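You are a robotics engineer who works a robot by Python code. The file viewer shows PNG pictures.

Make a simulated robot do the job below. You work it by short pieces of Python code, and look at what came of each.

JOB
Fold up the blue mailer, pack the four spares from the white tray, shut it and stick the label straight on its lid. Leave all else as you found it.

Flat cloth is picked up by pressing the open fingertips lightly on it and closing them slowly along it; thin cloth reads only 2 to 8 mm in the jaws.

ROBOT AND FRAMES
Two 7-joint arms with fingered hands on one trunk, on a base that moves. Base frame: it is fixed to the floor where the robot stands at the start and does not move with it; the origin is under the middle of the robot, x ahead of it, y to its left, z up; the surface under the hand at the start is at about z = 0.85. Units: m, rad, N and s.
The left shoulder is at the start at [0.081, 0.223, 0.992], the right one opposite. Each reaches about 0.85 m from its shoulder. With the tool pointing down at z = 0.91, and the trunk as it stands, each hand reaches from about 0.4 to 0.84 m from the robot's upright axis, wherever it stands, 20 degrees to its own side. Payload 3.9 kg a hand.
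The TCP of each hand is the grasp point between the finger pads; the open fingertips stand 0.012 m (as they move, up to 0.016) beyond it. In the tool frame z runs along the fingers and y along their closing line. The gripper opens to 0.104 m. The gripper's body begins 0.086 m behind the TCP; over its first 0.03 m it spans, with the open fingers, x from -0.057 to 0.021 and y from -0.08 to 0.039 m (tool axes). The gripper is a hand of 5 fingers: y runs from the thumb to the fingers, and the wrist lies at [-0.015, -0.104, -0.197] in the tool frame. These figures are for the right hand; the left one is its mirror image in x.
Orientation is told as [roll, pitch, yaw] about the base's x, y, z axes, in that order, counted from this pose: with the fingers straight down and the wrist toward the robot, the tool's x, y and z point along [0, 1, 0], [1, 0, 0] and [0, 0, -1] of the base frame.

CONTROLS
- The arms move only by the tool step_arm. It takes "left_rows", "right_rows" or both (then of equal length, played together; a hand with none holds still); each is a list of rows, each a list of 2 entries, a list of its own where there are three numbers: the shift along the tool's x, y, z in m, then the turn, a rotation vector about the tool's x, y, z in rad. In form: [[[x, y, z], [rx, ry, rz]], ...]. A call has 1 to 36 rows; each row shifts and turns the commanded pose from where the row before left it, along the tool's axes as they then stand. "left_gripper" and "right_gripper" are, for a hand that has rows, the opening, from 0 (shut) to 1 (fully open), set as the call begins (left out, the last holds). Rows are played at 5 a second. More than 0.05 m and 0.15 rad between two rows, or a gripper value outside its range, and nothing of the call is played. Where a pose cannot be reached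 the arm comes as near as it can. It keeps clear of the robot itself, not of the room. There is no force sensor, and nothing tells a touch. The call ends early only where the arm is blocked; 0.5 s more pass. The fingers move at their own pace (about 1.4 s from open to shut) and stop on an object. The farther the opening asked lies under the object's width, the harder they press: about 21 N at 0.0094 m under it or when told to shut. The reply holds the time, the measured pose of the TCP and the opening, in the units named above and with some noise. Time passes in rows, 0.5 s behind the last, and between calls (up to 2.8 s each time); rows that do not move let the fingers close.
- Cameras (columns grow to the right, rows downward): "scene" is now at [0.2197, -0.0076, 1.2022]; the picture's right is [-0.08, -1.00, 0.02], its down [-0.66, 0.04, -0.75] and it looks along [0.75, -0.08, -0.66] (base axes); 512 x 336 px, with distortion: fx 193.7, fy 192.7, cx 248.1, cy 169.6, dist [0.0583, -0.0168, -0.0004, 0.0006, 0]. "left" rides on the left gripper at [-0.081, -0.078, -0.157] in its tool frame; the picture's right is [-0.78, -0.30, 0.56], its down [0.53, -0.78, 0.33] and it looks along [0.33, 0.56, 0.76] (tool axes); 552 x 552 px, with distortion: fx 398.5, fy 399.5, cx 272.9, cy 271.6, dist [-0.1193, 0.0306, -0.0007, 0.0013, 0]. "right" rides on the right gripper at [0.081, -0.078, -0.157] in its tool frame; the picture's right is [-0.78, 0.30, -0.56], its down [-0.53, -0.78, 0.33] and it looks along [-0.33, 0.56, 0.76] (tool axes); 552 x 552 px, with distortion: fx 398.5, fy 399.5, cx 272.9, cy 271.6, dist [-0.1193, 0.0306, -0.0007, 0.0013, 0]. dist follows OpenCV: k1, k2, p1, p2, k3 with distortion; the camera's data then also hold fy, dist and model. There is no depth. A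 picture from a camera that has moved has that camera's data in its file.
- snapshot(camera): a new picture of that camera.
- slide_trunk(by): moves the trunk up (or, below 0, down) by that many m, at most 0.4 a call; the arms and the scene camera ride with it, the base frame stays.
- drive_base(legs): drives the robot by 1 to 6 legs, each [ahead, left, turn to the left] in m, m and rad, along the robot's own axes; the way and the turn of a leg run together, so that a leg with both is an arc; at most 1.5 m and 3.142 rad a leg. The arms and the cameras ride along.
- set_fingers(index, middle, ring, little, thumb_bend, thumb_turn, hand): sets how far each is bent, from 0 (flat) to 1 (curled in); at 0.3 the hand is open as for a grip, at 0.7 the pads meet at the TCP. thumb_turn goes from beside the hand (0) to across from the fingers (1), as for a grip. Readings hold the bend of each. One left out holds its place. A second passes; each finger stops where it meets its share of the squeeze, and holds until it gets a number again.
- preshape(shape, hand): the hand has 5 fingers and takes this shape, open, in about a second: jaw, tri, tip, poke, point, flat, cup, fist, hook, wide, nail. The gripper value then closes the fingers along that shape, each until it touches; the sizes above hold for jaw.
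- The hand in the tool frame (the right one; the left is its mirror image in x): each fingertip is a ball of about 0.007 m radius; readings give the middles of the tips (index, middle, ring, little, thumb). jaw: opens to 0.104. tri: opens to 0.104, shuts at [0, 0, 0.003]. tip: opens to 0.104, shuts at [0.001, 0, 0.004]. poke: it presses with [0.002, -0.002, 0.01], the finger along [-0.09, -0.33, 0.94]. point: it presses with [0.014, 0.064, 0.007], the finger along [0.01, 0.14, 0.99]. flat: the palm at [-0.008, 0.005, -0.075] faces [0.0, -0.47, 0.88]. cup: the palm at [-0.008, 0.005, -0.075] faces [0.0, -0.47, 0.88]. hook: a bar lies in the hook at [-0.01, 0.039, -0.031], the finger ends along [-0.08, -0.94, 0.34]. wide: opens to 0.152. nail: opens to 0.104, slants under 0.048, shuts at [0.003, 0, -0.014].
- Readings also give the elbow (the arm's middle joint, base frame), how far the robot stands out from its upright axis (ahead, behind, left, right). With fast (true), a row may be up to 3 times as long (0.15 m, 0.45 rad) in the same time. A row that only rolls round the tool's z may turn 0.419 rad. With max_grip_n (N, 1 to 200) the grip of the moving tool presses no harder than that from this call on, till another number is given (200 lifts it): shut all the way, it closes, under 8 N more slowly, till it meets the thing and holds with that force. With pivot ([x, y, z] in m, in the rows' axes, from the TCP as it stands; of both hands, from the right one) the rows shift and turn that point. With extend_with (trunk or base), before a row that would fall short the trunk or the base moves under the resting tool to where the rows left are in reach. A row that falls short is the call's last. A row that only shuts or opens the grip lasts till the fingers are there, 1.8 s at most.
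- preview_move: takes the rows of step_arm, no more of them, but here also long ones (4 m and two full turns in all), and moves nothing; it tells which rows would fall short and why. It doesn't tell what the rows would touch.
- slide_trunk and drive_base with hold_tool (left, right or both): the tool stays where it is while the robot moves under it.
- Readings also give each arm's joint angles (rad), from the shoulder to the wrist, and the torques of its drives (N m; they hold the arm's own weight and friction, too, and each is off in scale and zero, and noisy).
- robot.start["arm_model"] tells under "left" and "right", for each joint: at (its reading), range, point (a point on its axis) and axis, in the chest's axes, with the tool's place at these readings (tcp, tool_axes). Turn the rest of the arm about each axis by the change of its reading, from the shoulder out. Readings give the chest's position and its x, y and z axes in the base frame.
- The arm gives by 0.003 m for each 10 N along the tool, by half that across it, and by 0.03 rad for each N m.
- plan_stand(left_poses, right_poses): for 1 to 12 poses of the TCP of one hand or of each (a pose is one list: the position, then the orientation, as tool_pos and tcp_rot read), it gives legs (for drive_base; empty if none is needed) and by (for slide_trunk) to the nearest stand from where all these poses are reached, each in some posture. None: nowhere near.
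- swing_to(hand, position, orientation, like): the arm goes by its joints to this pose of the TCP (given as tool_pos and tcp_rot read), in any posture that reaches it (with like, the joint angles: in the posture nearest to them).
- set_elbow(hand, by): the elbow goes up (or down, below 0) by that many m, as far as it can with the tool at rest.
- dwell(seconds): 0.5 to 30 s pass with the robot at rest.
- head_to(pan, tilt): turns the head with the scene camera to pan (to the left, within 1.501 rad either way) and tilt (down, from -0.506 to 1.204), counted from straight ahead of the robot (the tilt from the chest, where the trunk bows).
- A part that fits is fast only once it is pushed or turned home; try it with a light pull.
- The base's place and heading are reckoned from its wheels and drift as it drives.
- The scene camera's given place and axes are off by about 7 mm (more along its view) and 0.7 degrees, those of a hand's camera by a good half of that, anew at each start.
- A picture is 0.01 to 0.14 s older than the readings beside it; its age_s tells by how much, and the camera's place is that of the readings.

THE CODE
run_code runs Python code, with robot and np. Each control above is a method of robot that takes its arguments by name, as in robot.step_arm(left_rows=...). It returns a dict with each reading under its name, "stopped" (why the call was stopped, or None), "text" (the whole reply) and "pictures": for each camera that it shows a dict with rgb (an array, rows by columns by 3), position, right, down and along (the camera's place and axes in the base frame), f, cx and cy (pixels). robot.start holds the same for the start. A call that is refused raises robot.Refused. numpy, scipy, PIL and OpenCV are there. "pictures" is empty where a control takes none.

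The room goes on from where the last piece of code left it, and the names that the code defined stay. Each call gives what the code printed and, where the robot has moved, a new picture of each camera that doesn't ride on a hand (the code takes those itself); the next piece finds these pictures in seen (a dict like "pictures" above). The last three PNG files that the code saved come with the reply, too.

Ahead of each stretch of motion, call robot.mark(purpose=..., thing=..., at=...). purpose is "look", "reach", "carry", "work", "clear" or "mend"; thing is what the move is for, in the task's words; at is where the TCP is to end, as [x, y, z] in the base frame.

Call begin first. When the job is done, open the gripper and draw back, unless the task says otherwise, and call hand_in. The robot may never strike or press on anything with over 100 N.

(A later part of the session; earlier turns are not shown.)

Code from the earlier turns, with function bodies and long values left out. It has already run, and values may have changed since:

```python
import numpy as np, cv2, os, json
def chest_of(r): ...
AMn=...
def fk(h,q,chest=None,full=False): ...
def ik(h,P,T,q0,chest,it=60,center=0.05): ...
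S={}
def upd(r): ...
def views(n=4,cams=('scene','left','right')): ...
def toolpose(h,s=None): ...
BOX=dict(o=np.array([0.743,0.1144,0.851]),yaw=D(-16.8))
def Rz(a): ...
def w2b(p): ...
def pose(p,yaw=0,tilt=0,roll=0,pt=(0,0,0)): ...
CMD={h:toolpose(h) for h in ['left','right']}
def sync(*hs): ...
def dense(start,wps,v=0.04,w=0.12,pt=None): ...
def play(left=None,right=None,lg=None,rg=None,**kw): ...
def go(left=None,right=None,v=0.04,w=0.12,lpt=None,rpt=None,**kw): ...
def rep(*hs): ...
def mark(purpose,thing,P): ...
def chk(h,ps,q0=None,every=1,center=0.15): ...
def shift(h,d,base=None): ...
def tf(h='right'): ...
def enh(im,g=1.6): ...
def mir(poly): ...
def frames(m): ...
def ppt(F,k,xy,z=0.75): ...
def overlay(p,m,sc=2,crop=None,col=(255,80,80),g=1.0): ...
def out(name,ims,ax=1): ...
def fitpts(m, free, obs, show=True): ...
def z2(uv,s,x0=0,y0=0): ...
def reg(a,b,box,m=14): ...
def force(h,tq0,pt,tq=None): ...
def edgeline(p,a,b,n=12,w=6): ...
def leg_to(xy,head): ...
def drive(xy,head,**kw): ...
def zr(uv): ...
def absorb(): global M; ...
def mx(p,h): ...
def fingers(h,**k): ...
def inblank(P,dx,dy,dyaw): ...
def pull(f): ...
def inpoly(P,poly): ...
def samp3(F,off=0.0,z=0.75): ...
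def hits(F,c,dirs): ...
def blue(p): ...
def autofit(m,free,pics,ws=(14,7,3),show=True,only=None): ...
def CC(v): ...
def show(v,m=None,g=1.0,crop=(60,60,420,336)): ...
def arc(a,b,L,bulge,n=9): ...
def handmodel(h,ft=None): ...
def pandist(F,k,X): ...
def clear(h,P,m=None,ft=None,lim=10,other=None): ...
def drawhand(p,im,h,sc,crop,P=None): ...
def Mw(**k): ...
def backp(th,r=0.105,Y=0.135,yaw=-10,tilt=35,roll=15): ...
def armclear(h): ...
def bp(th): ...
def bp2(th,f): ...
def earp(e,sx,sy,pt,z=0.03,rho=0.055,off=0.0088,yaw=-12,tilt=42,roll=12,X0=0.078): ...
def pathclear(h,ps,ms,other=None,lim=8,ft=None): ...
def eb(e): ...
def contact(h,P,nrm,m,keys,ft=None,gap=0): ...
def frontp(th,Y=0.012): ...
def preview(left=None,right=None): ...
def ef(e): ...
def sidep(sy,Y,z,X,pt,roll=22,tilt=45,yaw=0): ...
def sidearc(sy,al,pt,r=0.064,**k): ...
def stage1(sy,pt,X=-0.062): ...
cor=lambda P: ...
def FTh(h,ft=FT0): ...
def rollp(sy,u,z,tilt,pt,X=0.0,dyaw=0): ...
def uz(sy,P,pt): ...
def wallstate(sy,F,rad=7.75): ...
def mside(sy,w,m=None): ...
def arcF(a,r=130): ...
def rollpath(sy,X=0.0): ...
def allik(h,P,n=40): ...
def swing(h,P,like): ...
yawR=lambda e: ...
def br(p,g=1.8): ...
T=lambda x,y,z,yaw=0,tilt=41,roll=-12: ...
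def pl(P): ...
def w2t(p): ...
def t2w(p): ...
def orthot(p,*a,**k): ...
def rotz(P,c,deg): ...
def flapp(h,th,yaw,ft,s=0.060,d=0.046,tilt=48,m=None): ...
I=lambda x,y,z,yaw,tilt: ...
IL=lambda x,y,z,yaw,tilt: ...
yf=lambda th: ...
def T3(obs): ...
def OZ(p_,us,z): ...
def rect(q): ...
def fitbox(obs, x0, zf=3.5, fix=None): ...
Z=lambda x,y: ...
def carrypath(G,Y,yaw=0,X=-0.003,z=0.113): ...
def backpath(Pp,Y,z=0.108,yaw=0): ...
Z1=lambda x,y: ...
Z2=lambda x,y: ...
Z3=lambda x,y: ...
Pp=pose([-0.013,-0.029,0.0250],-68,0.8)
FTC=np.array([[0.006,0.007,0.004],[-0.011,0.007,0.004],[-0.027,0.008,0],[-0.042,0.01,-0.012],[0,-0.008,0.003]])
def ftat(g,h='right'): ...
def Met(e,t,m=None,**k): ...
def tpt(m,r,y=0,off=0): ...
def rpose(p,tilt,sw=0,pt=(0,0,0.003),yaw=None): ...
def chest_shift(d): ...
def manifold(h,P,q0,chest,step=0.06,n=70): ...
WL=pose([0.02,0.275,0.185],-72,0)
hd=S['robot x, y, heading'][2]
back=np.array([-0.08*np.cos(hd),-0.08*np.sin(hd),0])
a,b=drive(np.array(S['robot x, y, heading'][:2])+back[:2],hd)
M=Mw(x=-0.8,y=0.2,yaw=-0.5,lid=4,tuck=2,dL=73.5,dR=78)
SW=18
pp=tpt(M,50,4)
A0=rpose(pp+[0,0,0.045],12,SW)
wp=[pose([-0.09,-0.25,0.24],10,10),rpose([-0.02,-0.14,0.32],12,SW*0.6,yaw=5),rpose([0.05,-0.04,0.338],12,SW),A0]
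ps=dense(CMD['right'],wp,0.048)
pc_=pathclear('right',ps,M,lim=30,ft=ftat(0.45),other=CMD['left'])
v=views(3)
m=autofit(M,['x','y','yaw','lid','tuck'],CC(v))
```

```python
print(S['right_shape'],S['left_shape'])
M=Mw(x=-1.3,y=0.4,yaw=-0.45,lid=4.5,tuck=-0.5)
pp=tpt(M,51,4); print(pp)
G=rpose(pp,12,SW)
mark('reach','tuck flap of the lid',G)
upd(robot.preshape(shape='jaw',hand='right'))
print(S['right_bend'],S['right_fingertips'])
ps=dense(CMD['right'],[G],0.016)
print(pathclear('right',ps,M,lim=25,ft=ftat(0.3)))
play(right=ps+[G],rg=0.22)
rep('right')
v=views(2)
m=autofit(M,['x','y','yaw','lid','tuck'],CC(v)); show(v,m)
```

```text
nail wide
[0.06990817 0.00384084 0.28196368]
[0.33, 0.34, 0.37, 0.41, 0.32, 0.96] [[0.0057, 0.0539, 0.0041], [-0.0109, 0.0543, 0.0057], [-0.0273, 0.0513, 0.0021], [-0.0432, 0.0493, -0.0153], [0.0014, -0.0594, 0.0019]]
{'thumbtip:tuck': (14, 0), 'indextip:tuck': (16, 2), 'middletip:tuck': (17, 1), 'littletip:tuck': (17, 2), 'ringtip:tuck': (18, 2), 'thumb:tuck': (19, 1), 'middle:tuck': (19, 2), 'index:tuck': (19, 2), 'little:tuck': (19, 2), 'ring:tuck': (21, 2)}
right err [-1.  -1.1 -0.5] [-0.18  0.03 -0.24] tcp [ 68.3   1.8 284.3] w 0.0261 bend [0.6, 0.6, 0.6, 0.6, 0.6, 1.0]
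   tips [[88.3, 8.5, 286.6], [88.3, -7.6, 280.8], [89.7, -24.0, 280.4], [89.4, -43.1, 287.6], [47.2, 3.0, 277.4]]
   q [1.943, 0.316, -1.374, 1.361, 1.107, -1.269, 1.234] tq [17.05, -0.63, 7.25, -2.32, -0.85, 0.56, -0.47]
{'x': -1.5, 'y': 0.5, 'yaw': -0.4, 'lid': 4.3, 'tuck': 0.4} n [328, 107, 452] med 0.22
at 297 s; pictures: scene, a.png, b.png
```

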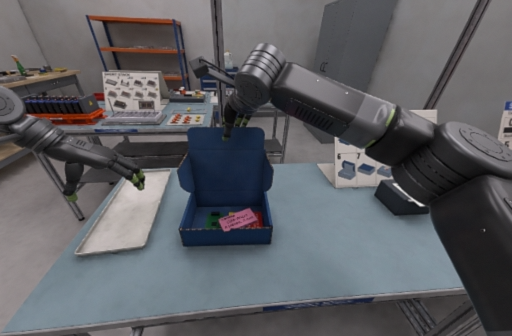

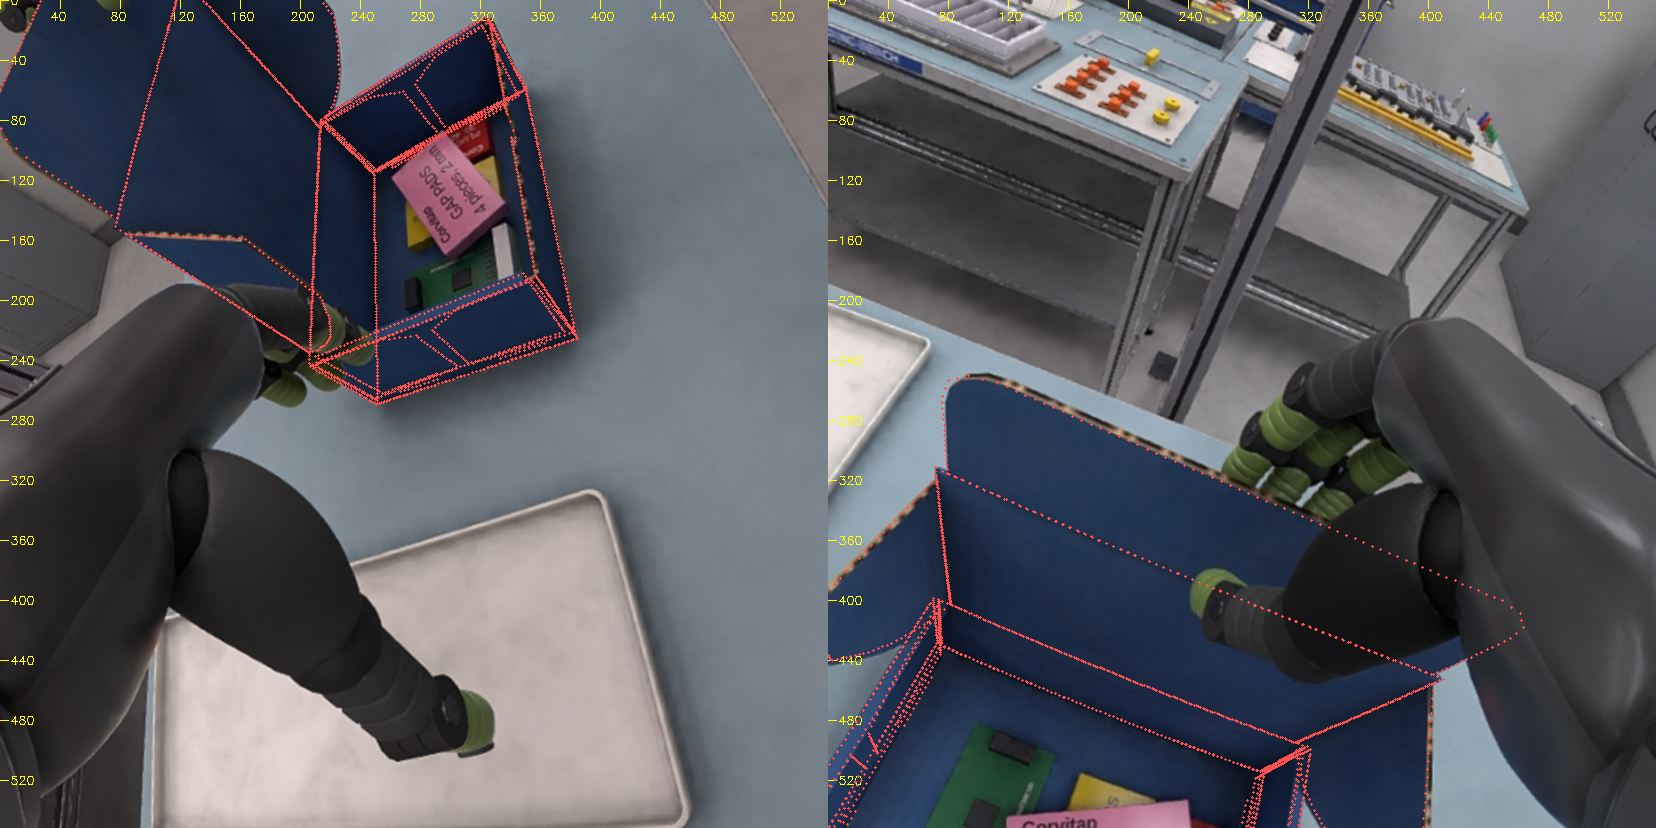

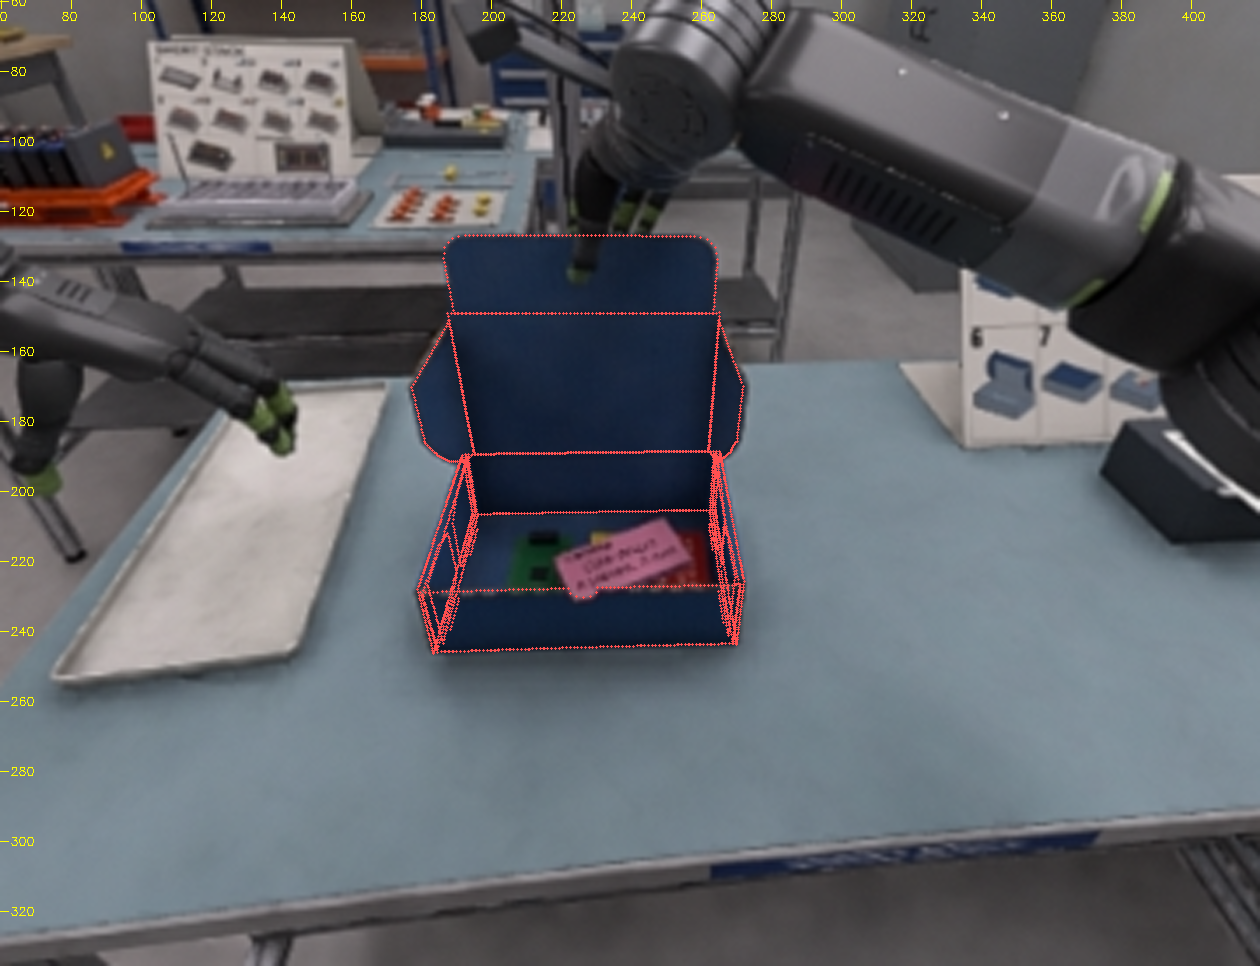

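```python
def tk(e,t,tl,r=51,y=4,sw=None): return rpose(tpt(Met(e,t),r,y),tl,SW if sw is None else sw)
seq=[(84,3,22),(80,9,30),(79.5,20,37),(80,32,44),(81,45,50),(82,58,57),(83,72,64),(84,86,70),(85,99,76)]
wp=[tk(*s) for s in seq]
ps=dense(G,wp,0.02,0.13); print(len(ps)); chk('right',ps,every=2)
for s,P in zip(seq,wp): print(s,np.round(w2b(P[0])*1000),{k:d for k,d in clear('right',P,Met(*s[:2]),ft=FTC,lim=14,other=CMD['left']).items() if not k.endswith('tip:tuck')})
mark('work','tuck flap of the lid',wp[-1])
play(right=[G,G],rg=0.0,max_grip_n=200)
rep('right')
go(right=wp[:4],v=0.02,w=0.13)
rep('right')
v=views(2)
m=autofit(Met(80,32),['x','y','yaw','lid','tuck'],CC(v)); show(v,m)
```

```text
11
0 [ 1.92  0.34 -1.37  1.46  1.   -1.25  1.3 ] e 0.0000 m 0.74 elbow [-0.21 -0.33  0.34] wrist [-0.09 -0.07  0.43]
2 [ 1.86  0.4  -1.36  1.66  0.77 -1.27  1.43] e 0.0000 m 0.74 elbow [-0.21 -0.35  0.32] wrist [-0.13 -0.07  0.4 ]
4 [ 1.77  0.44 -1.36  1.86  0.48 -1.32  1.53] e 0.0000 m 0.65 elbow [-0.21 -0.36  0.29] wrist [-0.17 -0.07  0.36]
6 [ 1.58  0.44 -1.33  1.99  0.08 -1.36  1.54] e 0.0000 m 0.52 elbow [-0.21 -0.37  0.23] wrist [-0.2  -0.07  0.3 ]
8 [ 1.29  0.43 -1.26  2.02 -0.39 -1.26  1.48] e 0.0000 m 0.49 elbow [-0.23 -0.36  0.15] wrist [-0.2  -0.07  0.23]
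10 [ 1.04  0.39 -1.16  1.94 -0.82 -1.05  1.52] e 0.0000 m 0.58 elbow [-0.26 -0.35  0.08] wrist [-0.19 -0.07  0.16]
(84, 3, 22) [ 55.   3. 283.] {'index:tuck': 4, 'middle:tuck': 5, 'little:tuck': 7, 'thumb:tuck': 7, 'ring:tuck': 8, 'other thumb-index': 216}
(80, 9, 30) [ 35.   3. 280.] {'index:tuck': 5, 'middle:tuck': 6, 'little:tuck': 7, 'thumb:tuck': 7, 'ring:tuck': 8, 'other thumb-index': 207}
(79.5, 20, 37) [ 24.   3. 275.] {'index:tuck': 5, 'thumb:tuck': 6, 'middle:tuck': 6, 'little:tuck': 8, 'ring:tuck': 8, 'other thumb-index': 203}
(80, 32, 44) [ 17.   3. 269.] {'index:tuck': 6, 'thumb:tuck': 6, 'middle:tuck': 7, 'little:tuck': 9, 'ring:tuck': 9, 'other thumb-index': 199}
(81, 45, 50) [ 13.   3. 261.] {'thumb:tuck': 5, 'index:tuck': 7, 'middle:tuck': 7, 'ring:tuck': 9, 'little:tuck': 10, 'other thumb-index': 197}
(82, 58, 57) [ 10.   3. 252.] {'thumb:tuck': 4, 'middle:tuck': 7, 'index:tuck': 8, 'ring:tuck': 9, 'little:tuck': 10, 'other thumb-index': 195}
(83, 72, 64) [  9.   3. 241.] {'thumb:tuck': 3, 'middle:tuck': 7, 'index:tuck': 9, 'ring:tuck': 9, 'little:tuck': 11, 'other thumb-index': 193}
(84, 86, 70) [ 10.   3. 230.] {'thumb:tuck': 1, 'middle:tuck': 7, 'ring:tuck': 8, 'index:tuck': 9, 'little:tuck': 11, 'other thumb-index': 192}
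(85, 99, 76) [ 14.   3. 219.] {'thumb:tuck': 0, 'middle:tuck': 7, 'ring:tuck': 8, 'index:tuck': 10, 'little:tuck': 11, 'other thumb-index': 193}
right err [-0.9 -1.6 -0.3] [-0.35 -0.14 -0.05] tcp [ 68.4   1.3 284.5] w 0.0 bend [0.7, 0.71, 0.71, 0.71, 0.7, 1.0]
   tips [[72.9, 9.4, 283.6], [74.4, -6.3, 279.0], [73.7, -24.2, 275.9], [72.0, -43.0, 284.1], [62.2, 4.1, 280.1]]
   q [1.941, 0.318, -1.372, 1.36, 1.11, -1.265, 1.225] tq [15.95, -0.08, 7.08, -2.01, -0.78, 0.78, -0.16]
right err [-3.3  0.4  4.3] [-0.21 -0.23  0.22] tcp [ 14.    3.7 273.1] w 0.0 bend [0.7, 0.71, 0.71, 0.71, 0.7, 1.0]
   tips [[20.1, 11.7, 276.4], [21.6, -5.2, 270.3], [21.4, -22.1, 269.1], [18.2, -38.7, 275.9], [10.5, 6.0, 267.2]]
   q [1.871, 0.468, -1.522, 1.958, 0.36, -1.314, 1.698] tq [10.65, 0.09, 4.69, -4.08, -0.07, -0.52, -0.5]
{'x': -0.7, 'y': 3.3, 'yaw': -1.2, 'lid': 19.1, 'tuck': 8.2} n [320, 57, 329] med 0.12
at 300 s; pictures: scene, a.png, b.png
```

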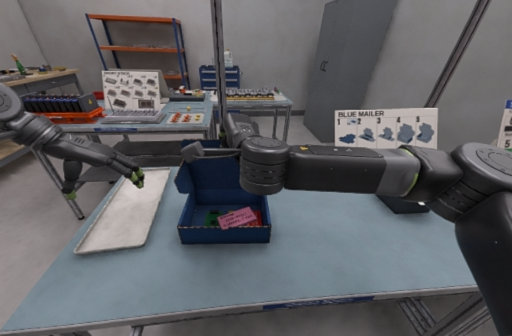

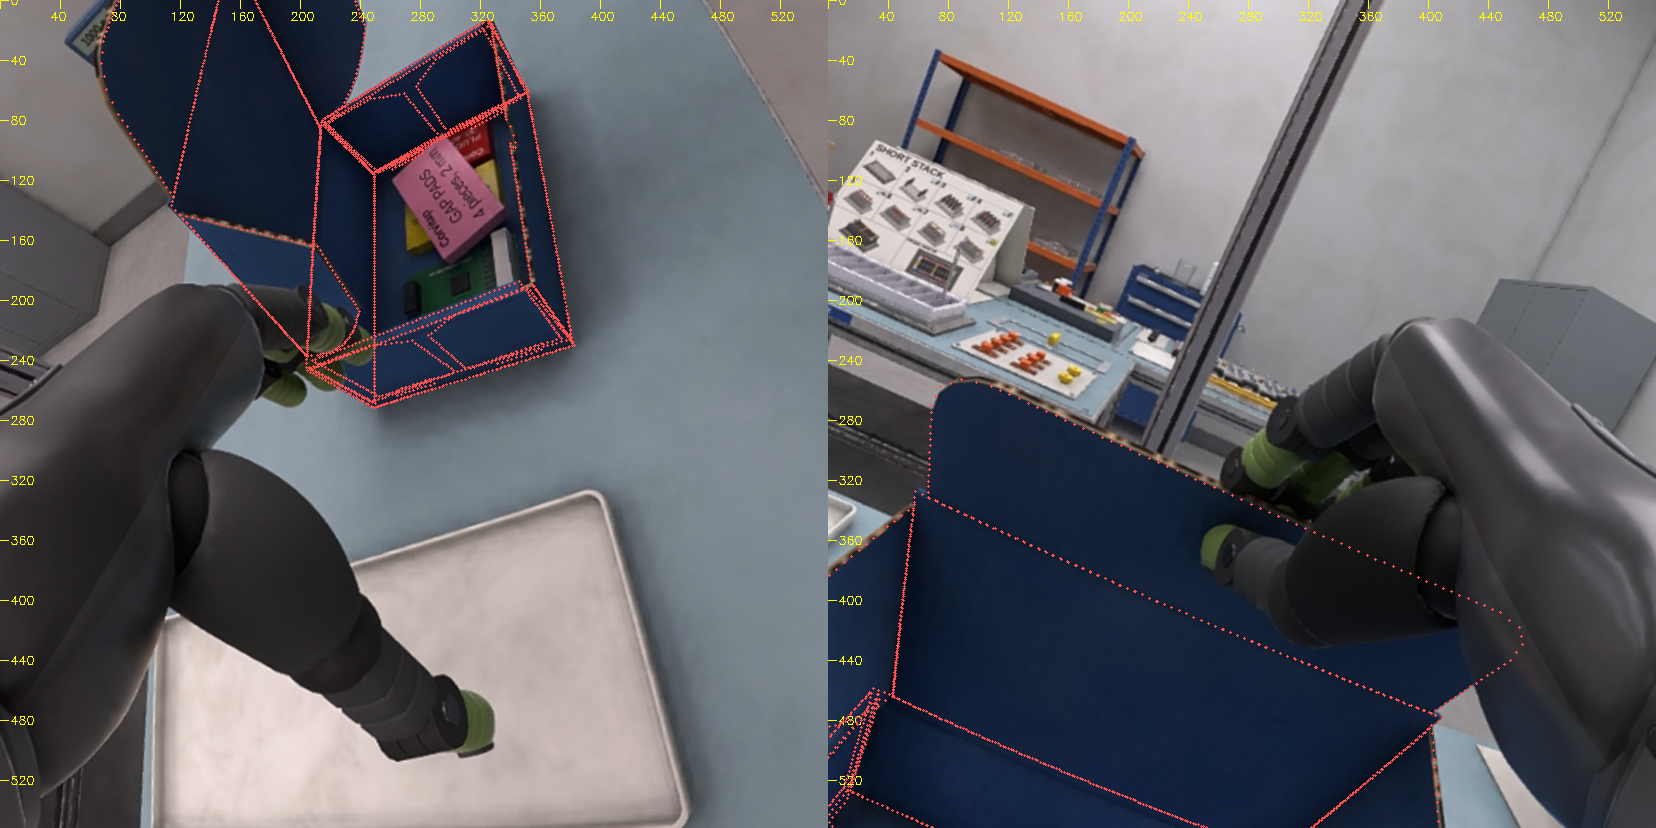

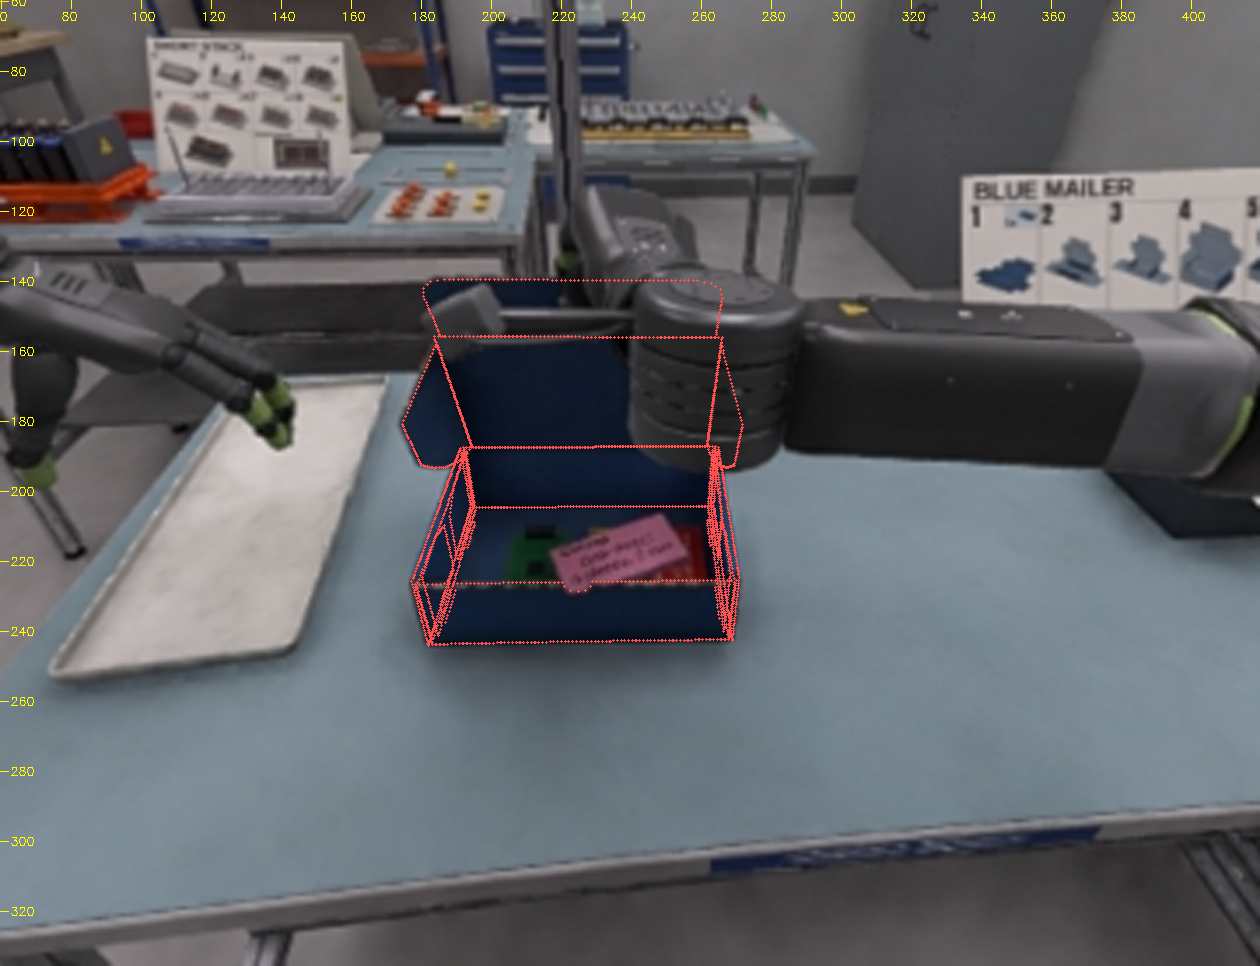

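```python
M=Mw(x=-0.7,y=3.3,yaw=-1.2)
def tk(e,t,tl,r=51,y=1,sw=None): return rpose(tpt(Met(e,t),r,y),tl,SW if sw is None else sw,yaw=-0.45)
w=[tk(80,32,52),tk(80.5,36,60),tk(81,42,64)]
print([np.round(w2b(P[0])*1000,1) for P in w],np.round(w2b(CMD['right'][0])*1000,1))
go(right=w,v=0.02,w=0.1)
rep('right')
v=views(2)
m=autofit(Met(77,25),['x','y','yaw','lid','tuck'],CC(v),ws=(25,14,7,3)); show(v,m)
```

```text
[array([ 17.6,   3. , 268.5]), array([ 16.5,   3. , 266.3]), array([ 14.4,   3. , 262.7])] [ 17.3   3.3 268.8]
right err [-4.7 -0.1  4.2] [0.1  0.06 0.28] tcp [  9.7   2.9 266.9] w 0.0 bend [0.68, 0.71, 0.71, 0.71, 0.7, 1.0]
   tips [[15.5, 10.6, 272.0], [17.8, -6.0, 266.8], [18.4, -22.0, 265.4], [12.2, -41.4, 269.3], [8.4, 5.2, 260.5]]
   q [1.752, 0.475, -1.669, 2.026, -0.195, -1.367, 1.847] tq [10.63, -0.26, 5.78, -1.97, -0.55, -0.11, -0.5]
{'x': 7.7, 'y': 2.5, 'yaw': -5.2, 'lid': 19.2, 'tuck': 22.5} n [314, 56, 283] med 0.18
at 302 s; pictures: scene, a.png, b.png
```

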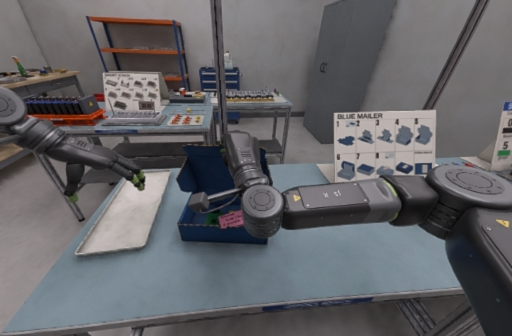

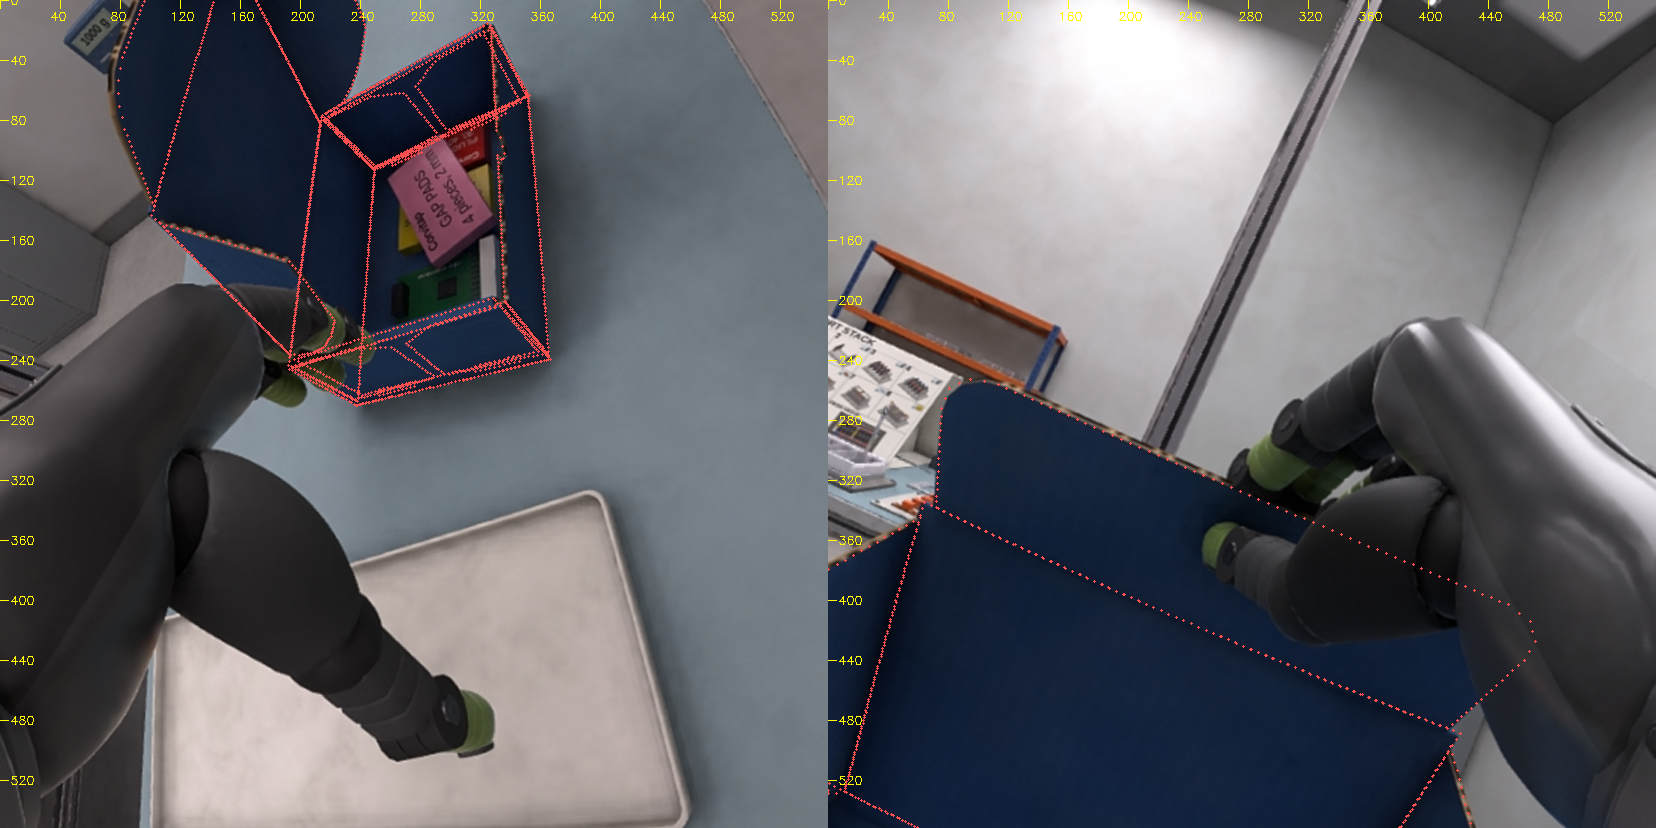

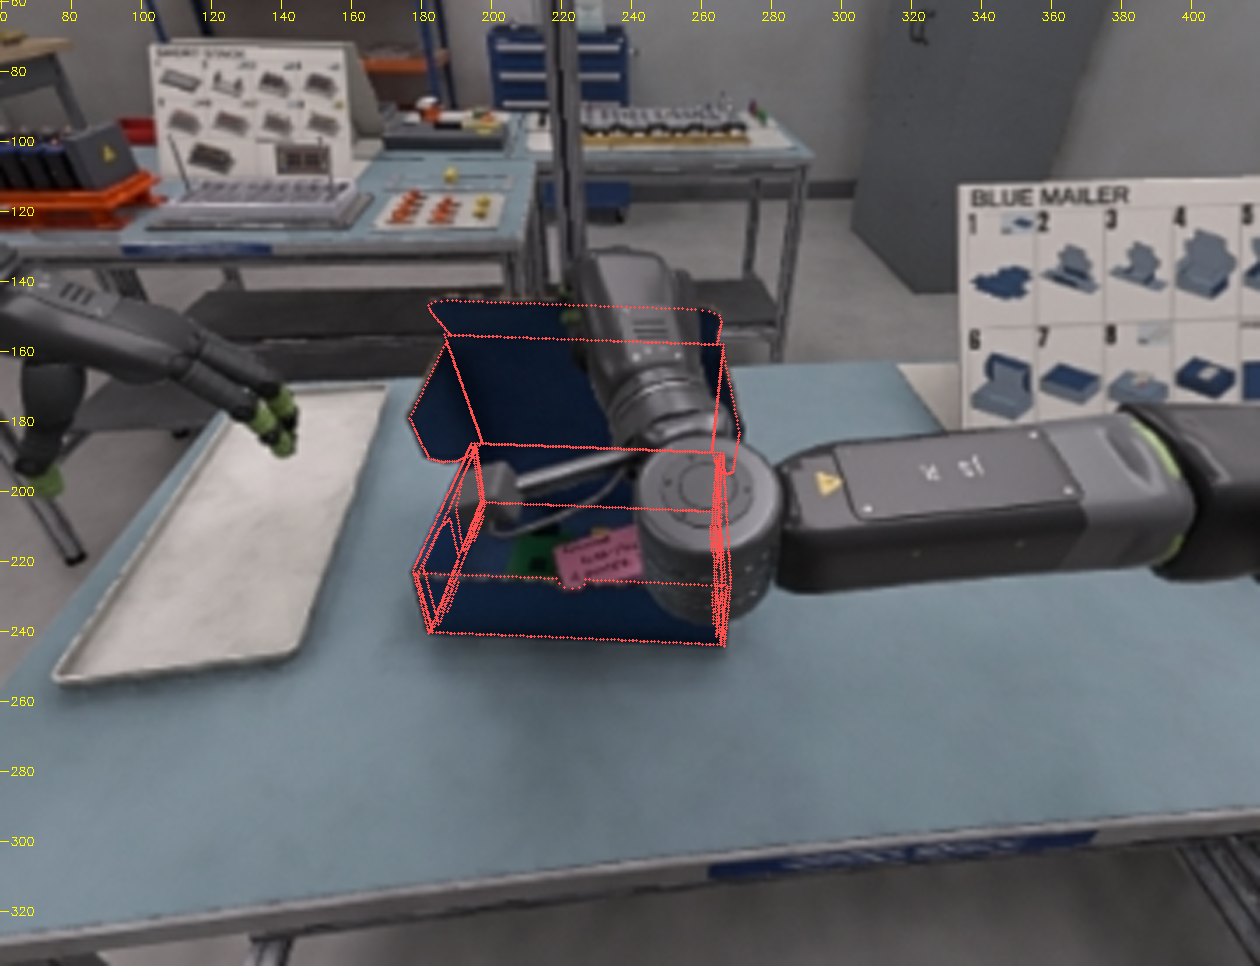

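```python
M=Mw(x=m['x'],y=m['y'],yaw=m['yaw'])
def tcoord(m,h='right',pt=(0,0,0.003)):
    P,T=toolpose(h); X=w2b(P+T@np.array(pt))*1000; R,t=frames(m)['tuck']; q=(X-t)@R; return np.round(q-[310,0,0.75],1)
c=tcoord(m); print(c)
R_,Y_=c[0],c[1]
def tk(e,t,tl,yaw=-2.5): return rpose(tpt(Met(e,t),R_,Y_),tl,SW,yaw=yaw)
seq=[(80,36,63),(87,42,62),(90,52,64),(93,64,68)]
w=[tk(*s) for s in seq]
print([np.round(w2b(P[0])*1000,1) for P in w],np.round(w2b(CMD['right'][0])*1000,1))
go(right=w,v=0.012,w=0.1)
rep('right')
v=views(2)
m=autofit(Met(90,55),['x','y','yaw','lid','tuck'],CC(v),ws=(25,14,7,3)); show(v,m); print(180-m['B']-m['lid'],tcoord(m))
```

```text
[51.3  1.7 -3.9]
[array([ 23. ,   1.8, 265.8]), array([ 42.3,   0. , 268.6]), array([ 46.2,  -0.3, 264.1]), array([ 49.7,  -0.7, 257. ])] [ 14.4   3.  262.7]
right err [-5.1  0.3  5.7] [-0.19 -0.4   0.61] tcp [ 44.6  -0.4 262.7] w 0.0 bend [0.69, 0.7, 0.71, 0.71, 0.7, 1.0]
   tips [[50.0, 6.4, 267.0], [52.9, -9.1, 265.0], [52.8, -27.5, 263.5], [46.7, -45.4, 266.2], [44.1, 1.0, 256.8]]
   q [1.733, 0.45, -1.7, 1.902, -0.309, -1.318, 1.888] tq [9.05, 0.89, 4.71, -1.65, 0.33, -0.25, -0.26]
{'x': 10.6, 'y': 1.4, 'yaw': -5.3, 'lid': 3.3, 'tuck': 54.0} n [325, 51, 335] med 0.37
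88.23782057714243 [50.3  2.5 -2.6]
at 303 s; pictures: scene, a.png, b.png
```

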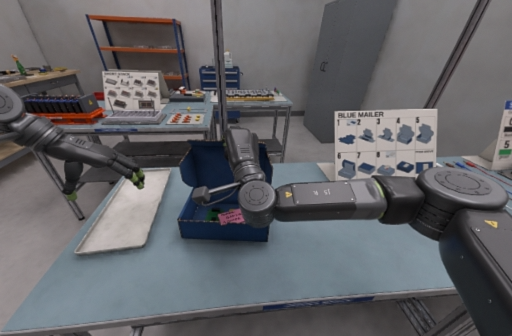

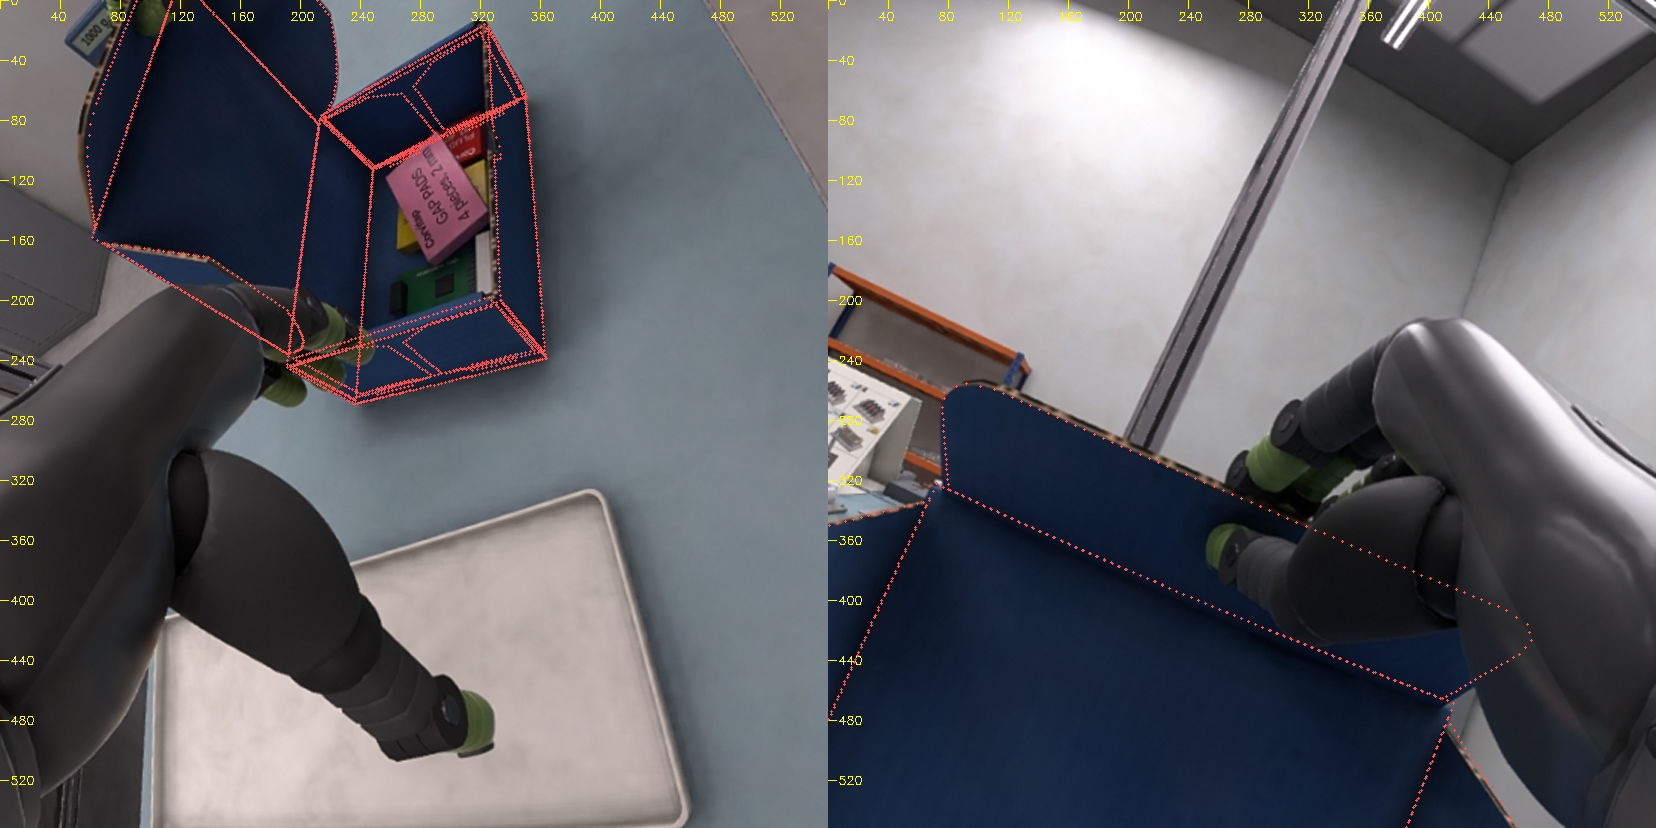

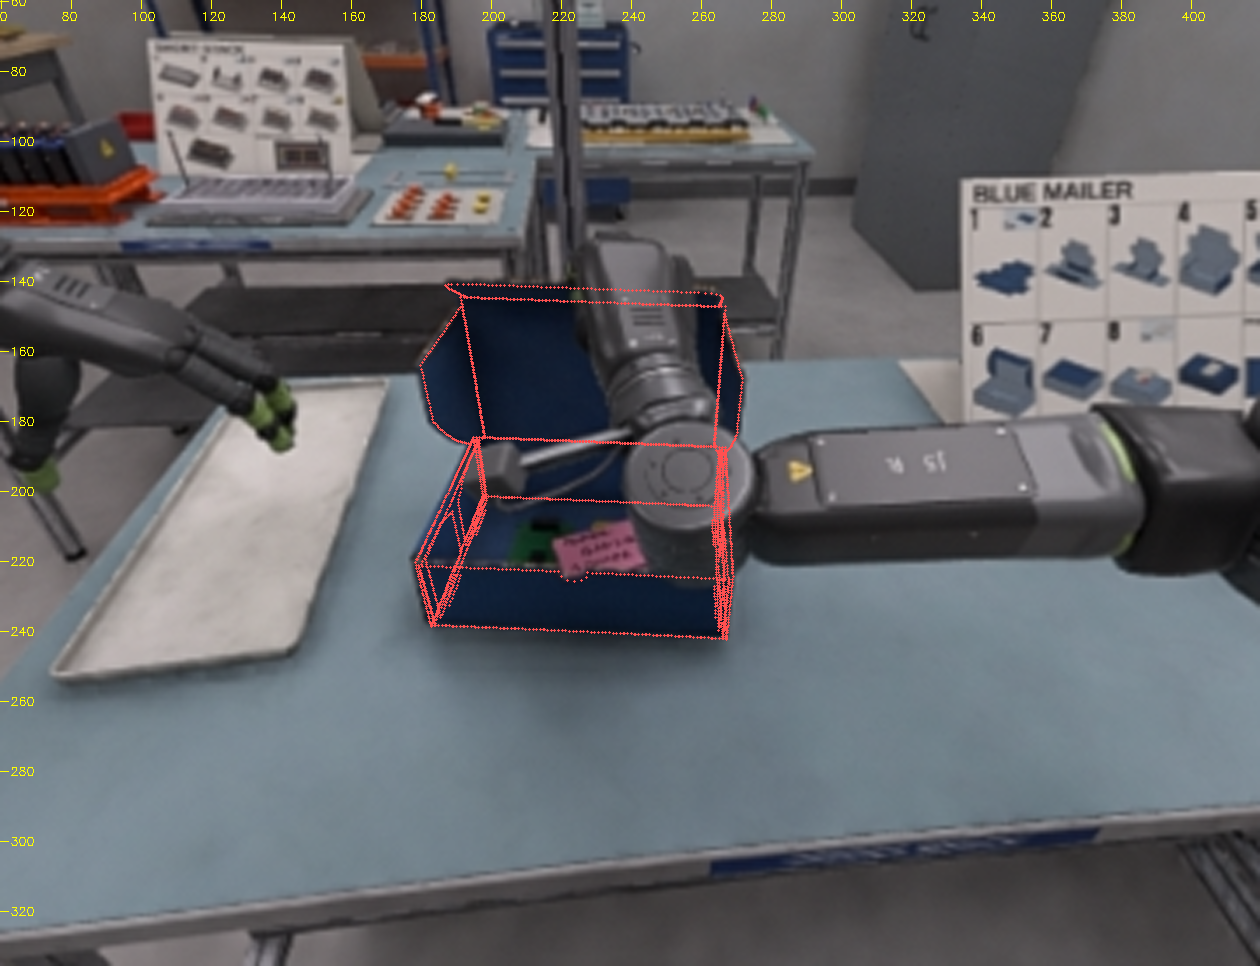

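```python
v=views(4)
m0=dict(m)
for pit0 in (0,3):
    m0['pit']=pit0; m0['z']=pit0*1.39
    m=autofit(m0,['x','y','z','yaw','pit','rol','lid','tuck','dL','dR'],CC(v),ws=(14,7,3))
show(v,m); print(180-m['B']-m['lid'],tcoord(m))
out('c.png',[cv2.resize(br(v['left']['rgb'][0:300,150:420]) if False else v['left']['rgb'][0:300,150:420],None,fx=3,fy=3,interpolation=cv2.INTER_CUBIC)])
```

```text
{'x': 7.8, 'y': 2.2, 'z': 2.6, 'yaw': -5.4, 'pit': 3.1, 'rol': -0.1, 'lid': 6.8, 'tuck': 51.2, 'dL': 72.6, 'dR': 79.1} n [330, 58, 337] med 0.25
{'x': 7.8, 'y': 2.1, 'z': 2.6, 'yaw': -5.4, 'pit': 3.1, 'rol': -0.1, 'lid': 6.8, 'tuck': 51.2, 'dL': 72.5, 'dR': 79.1} n [330, 58, 338] med 0.26
84.67067659900654 [51.6  1.6 -2.2]
at 303 s; pictures: a.png, b.png, c.png
```

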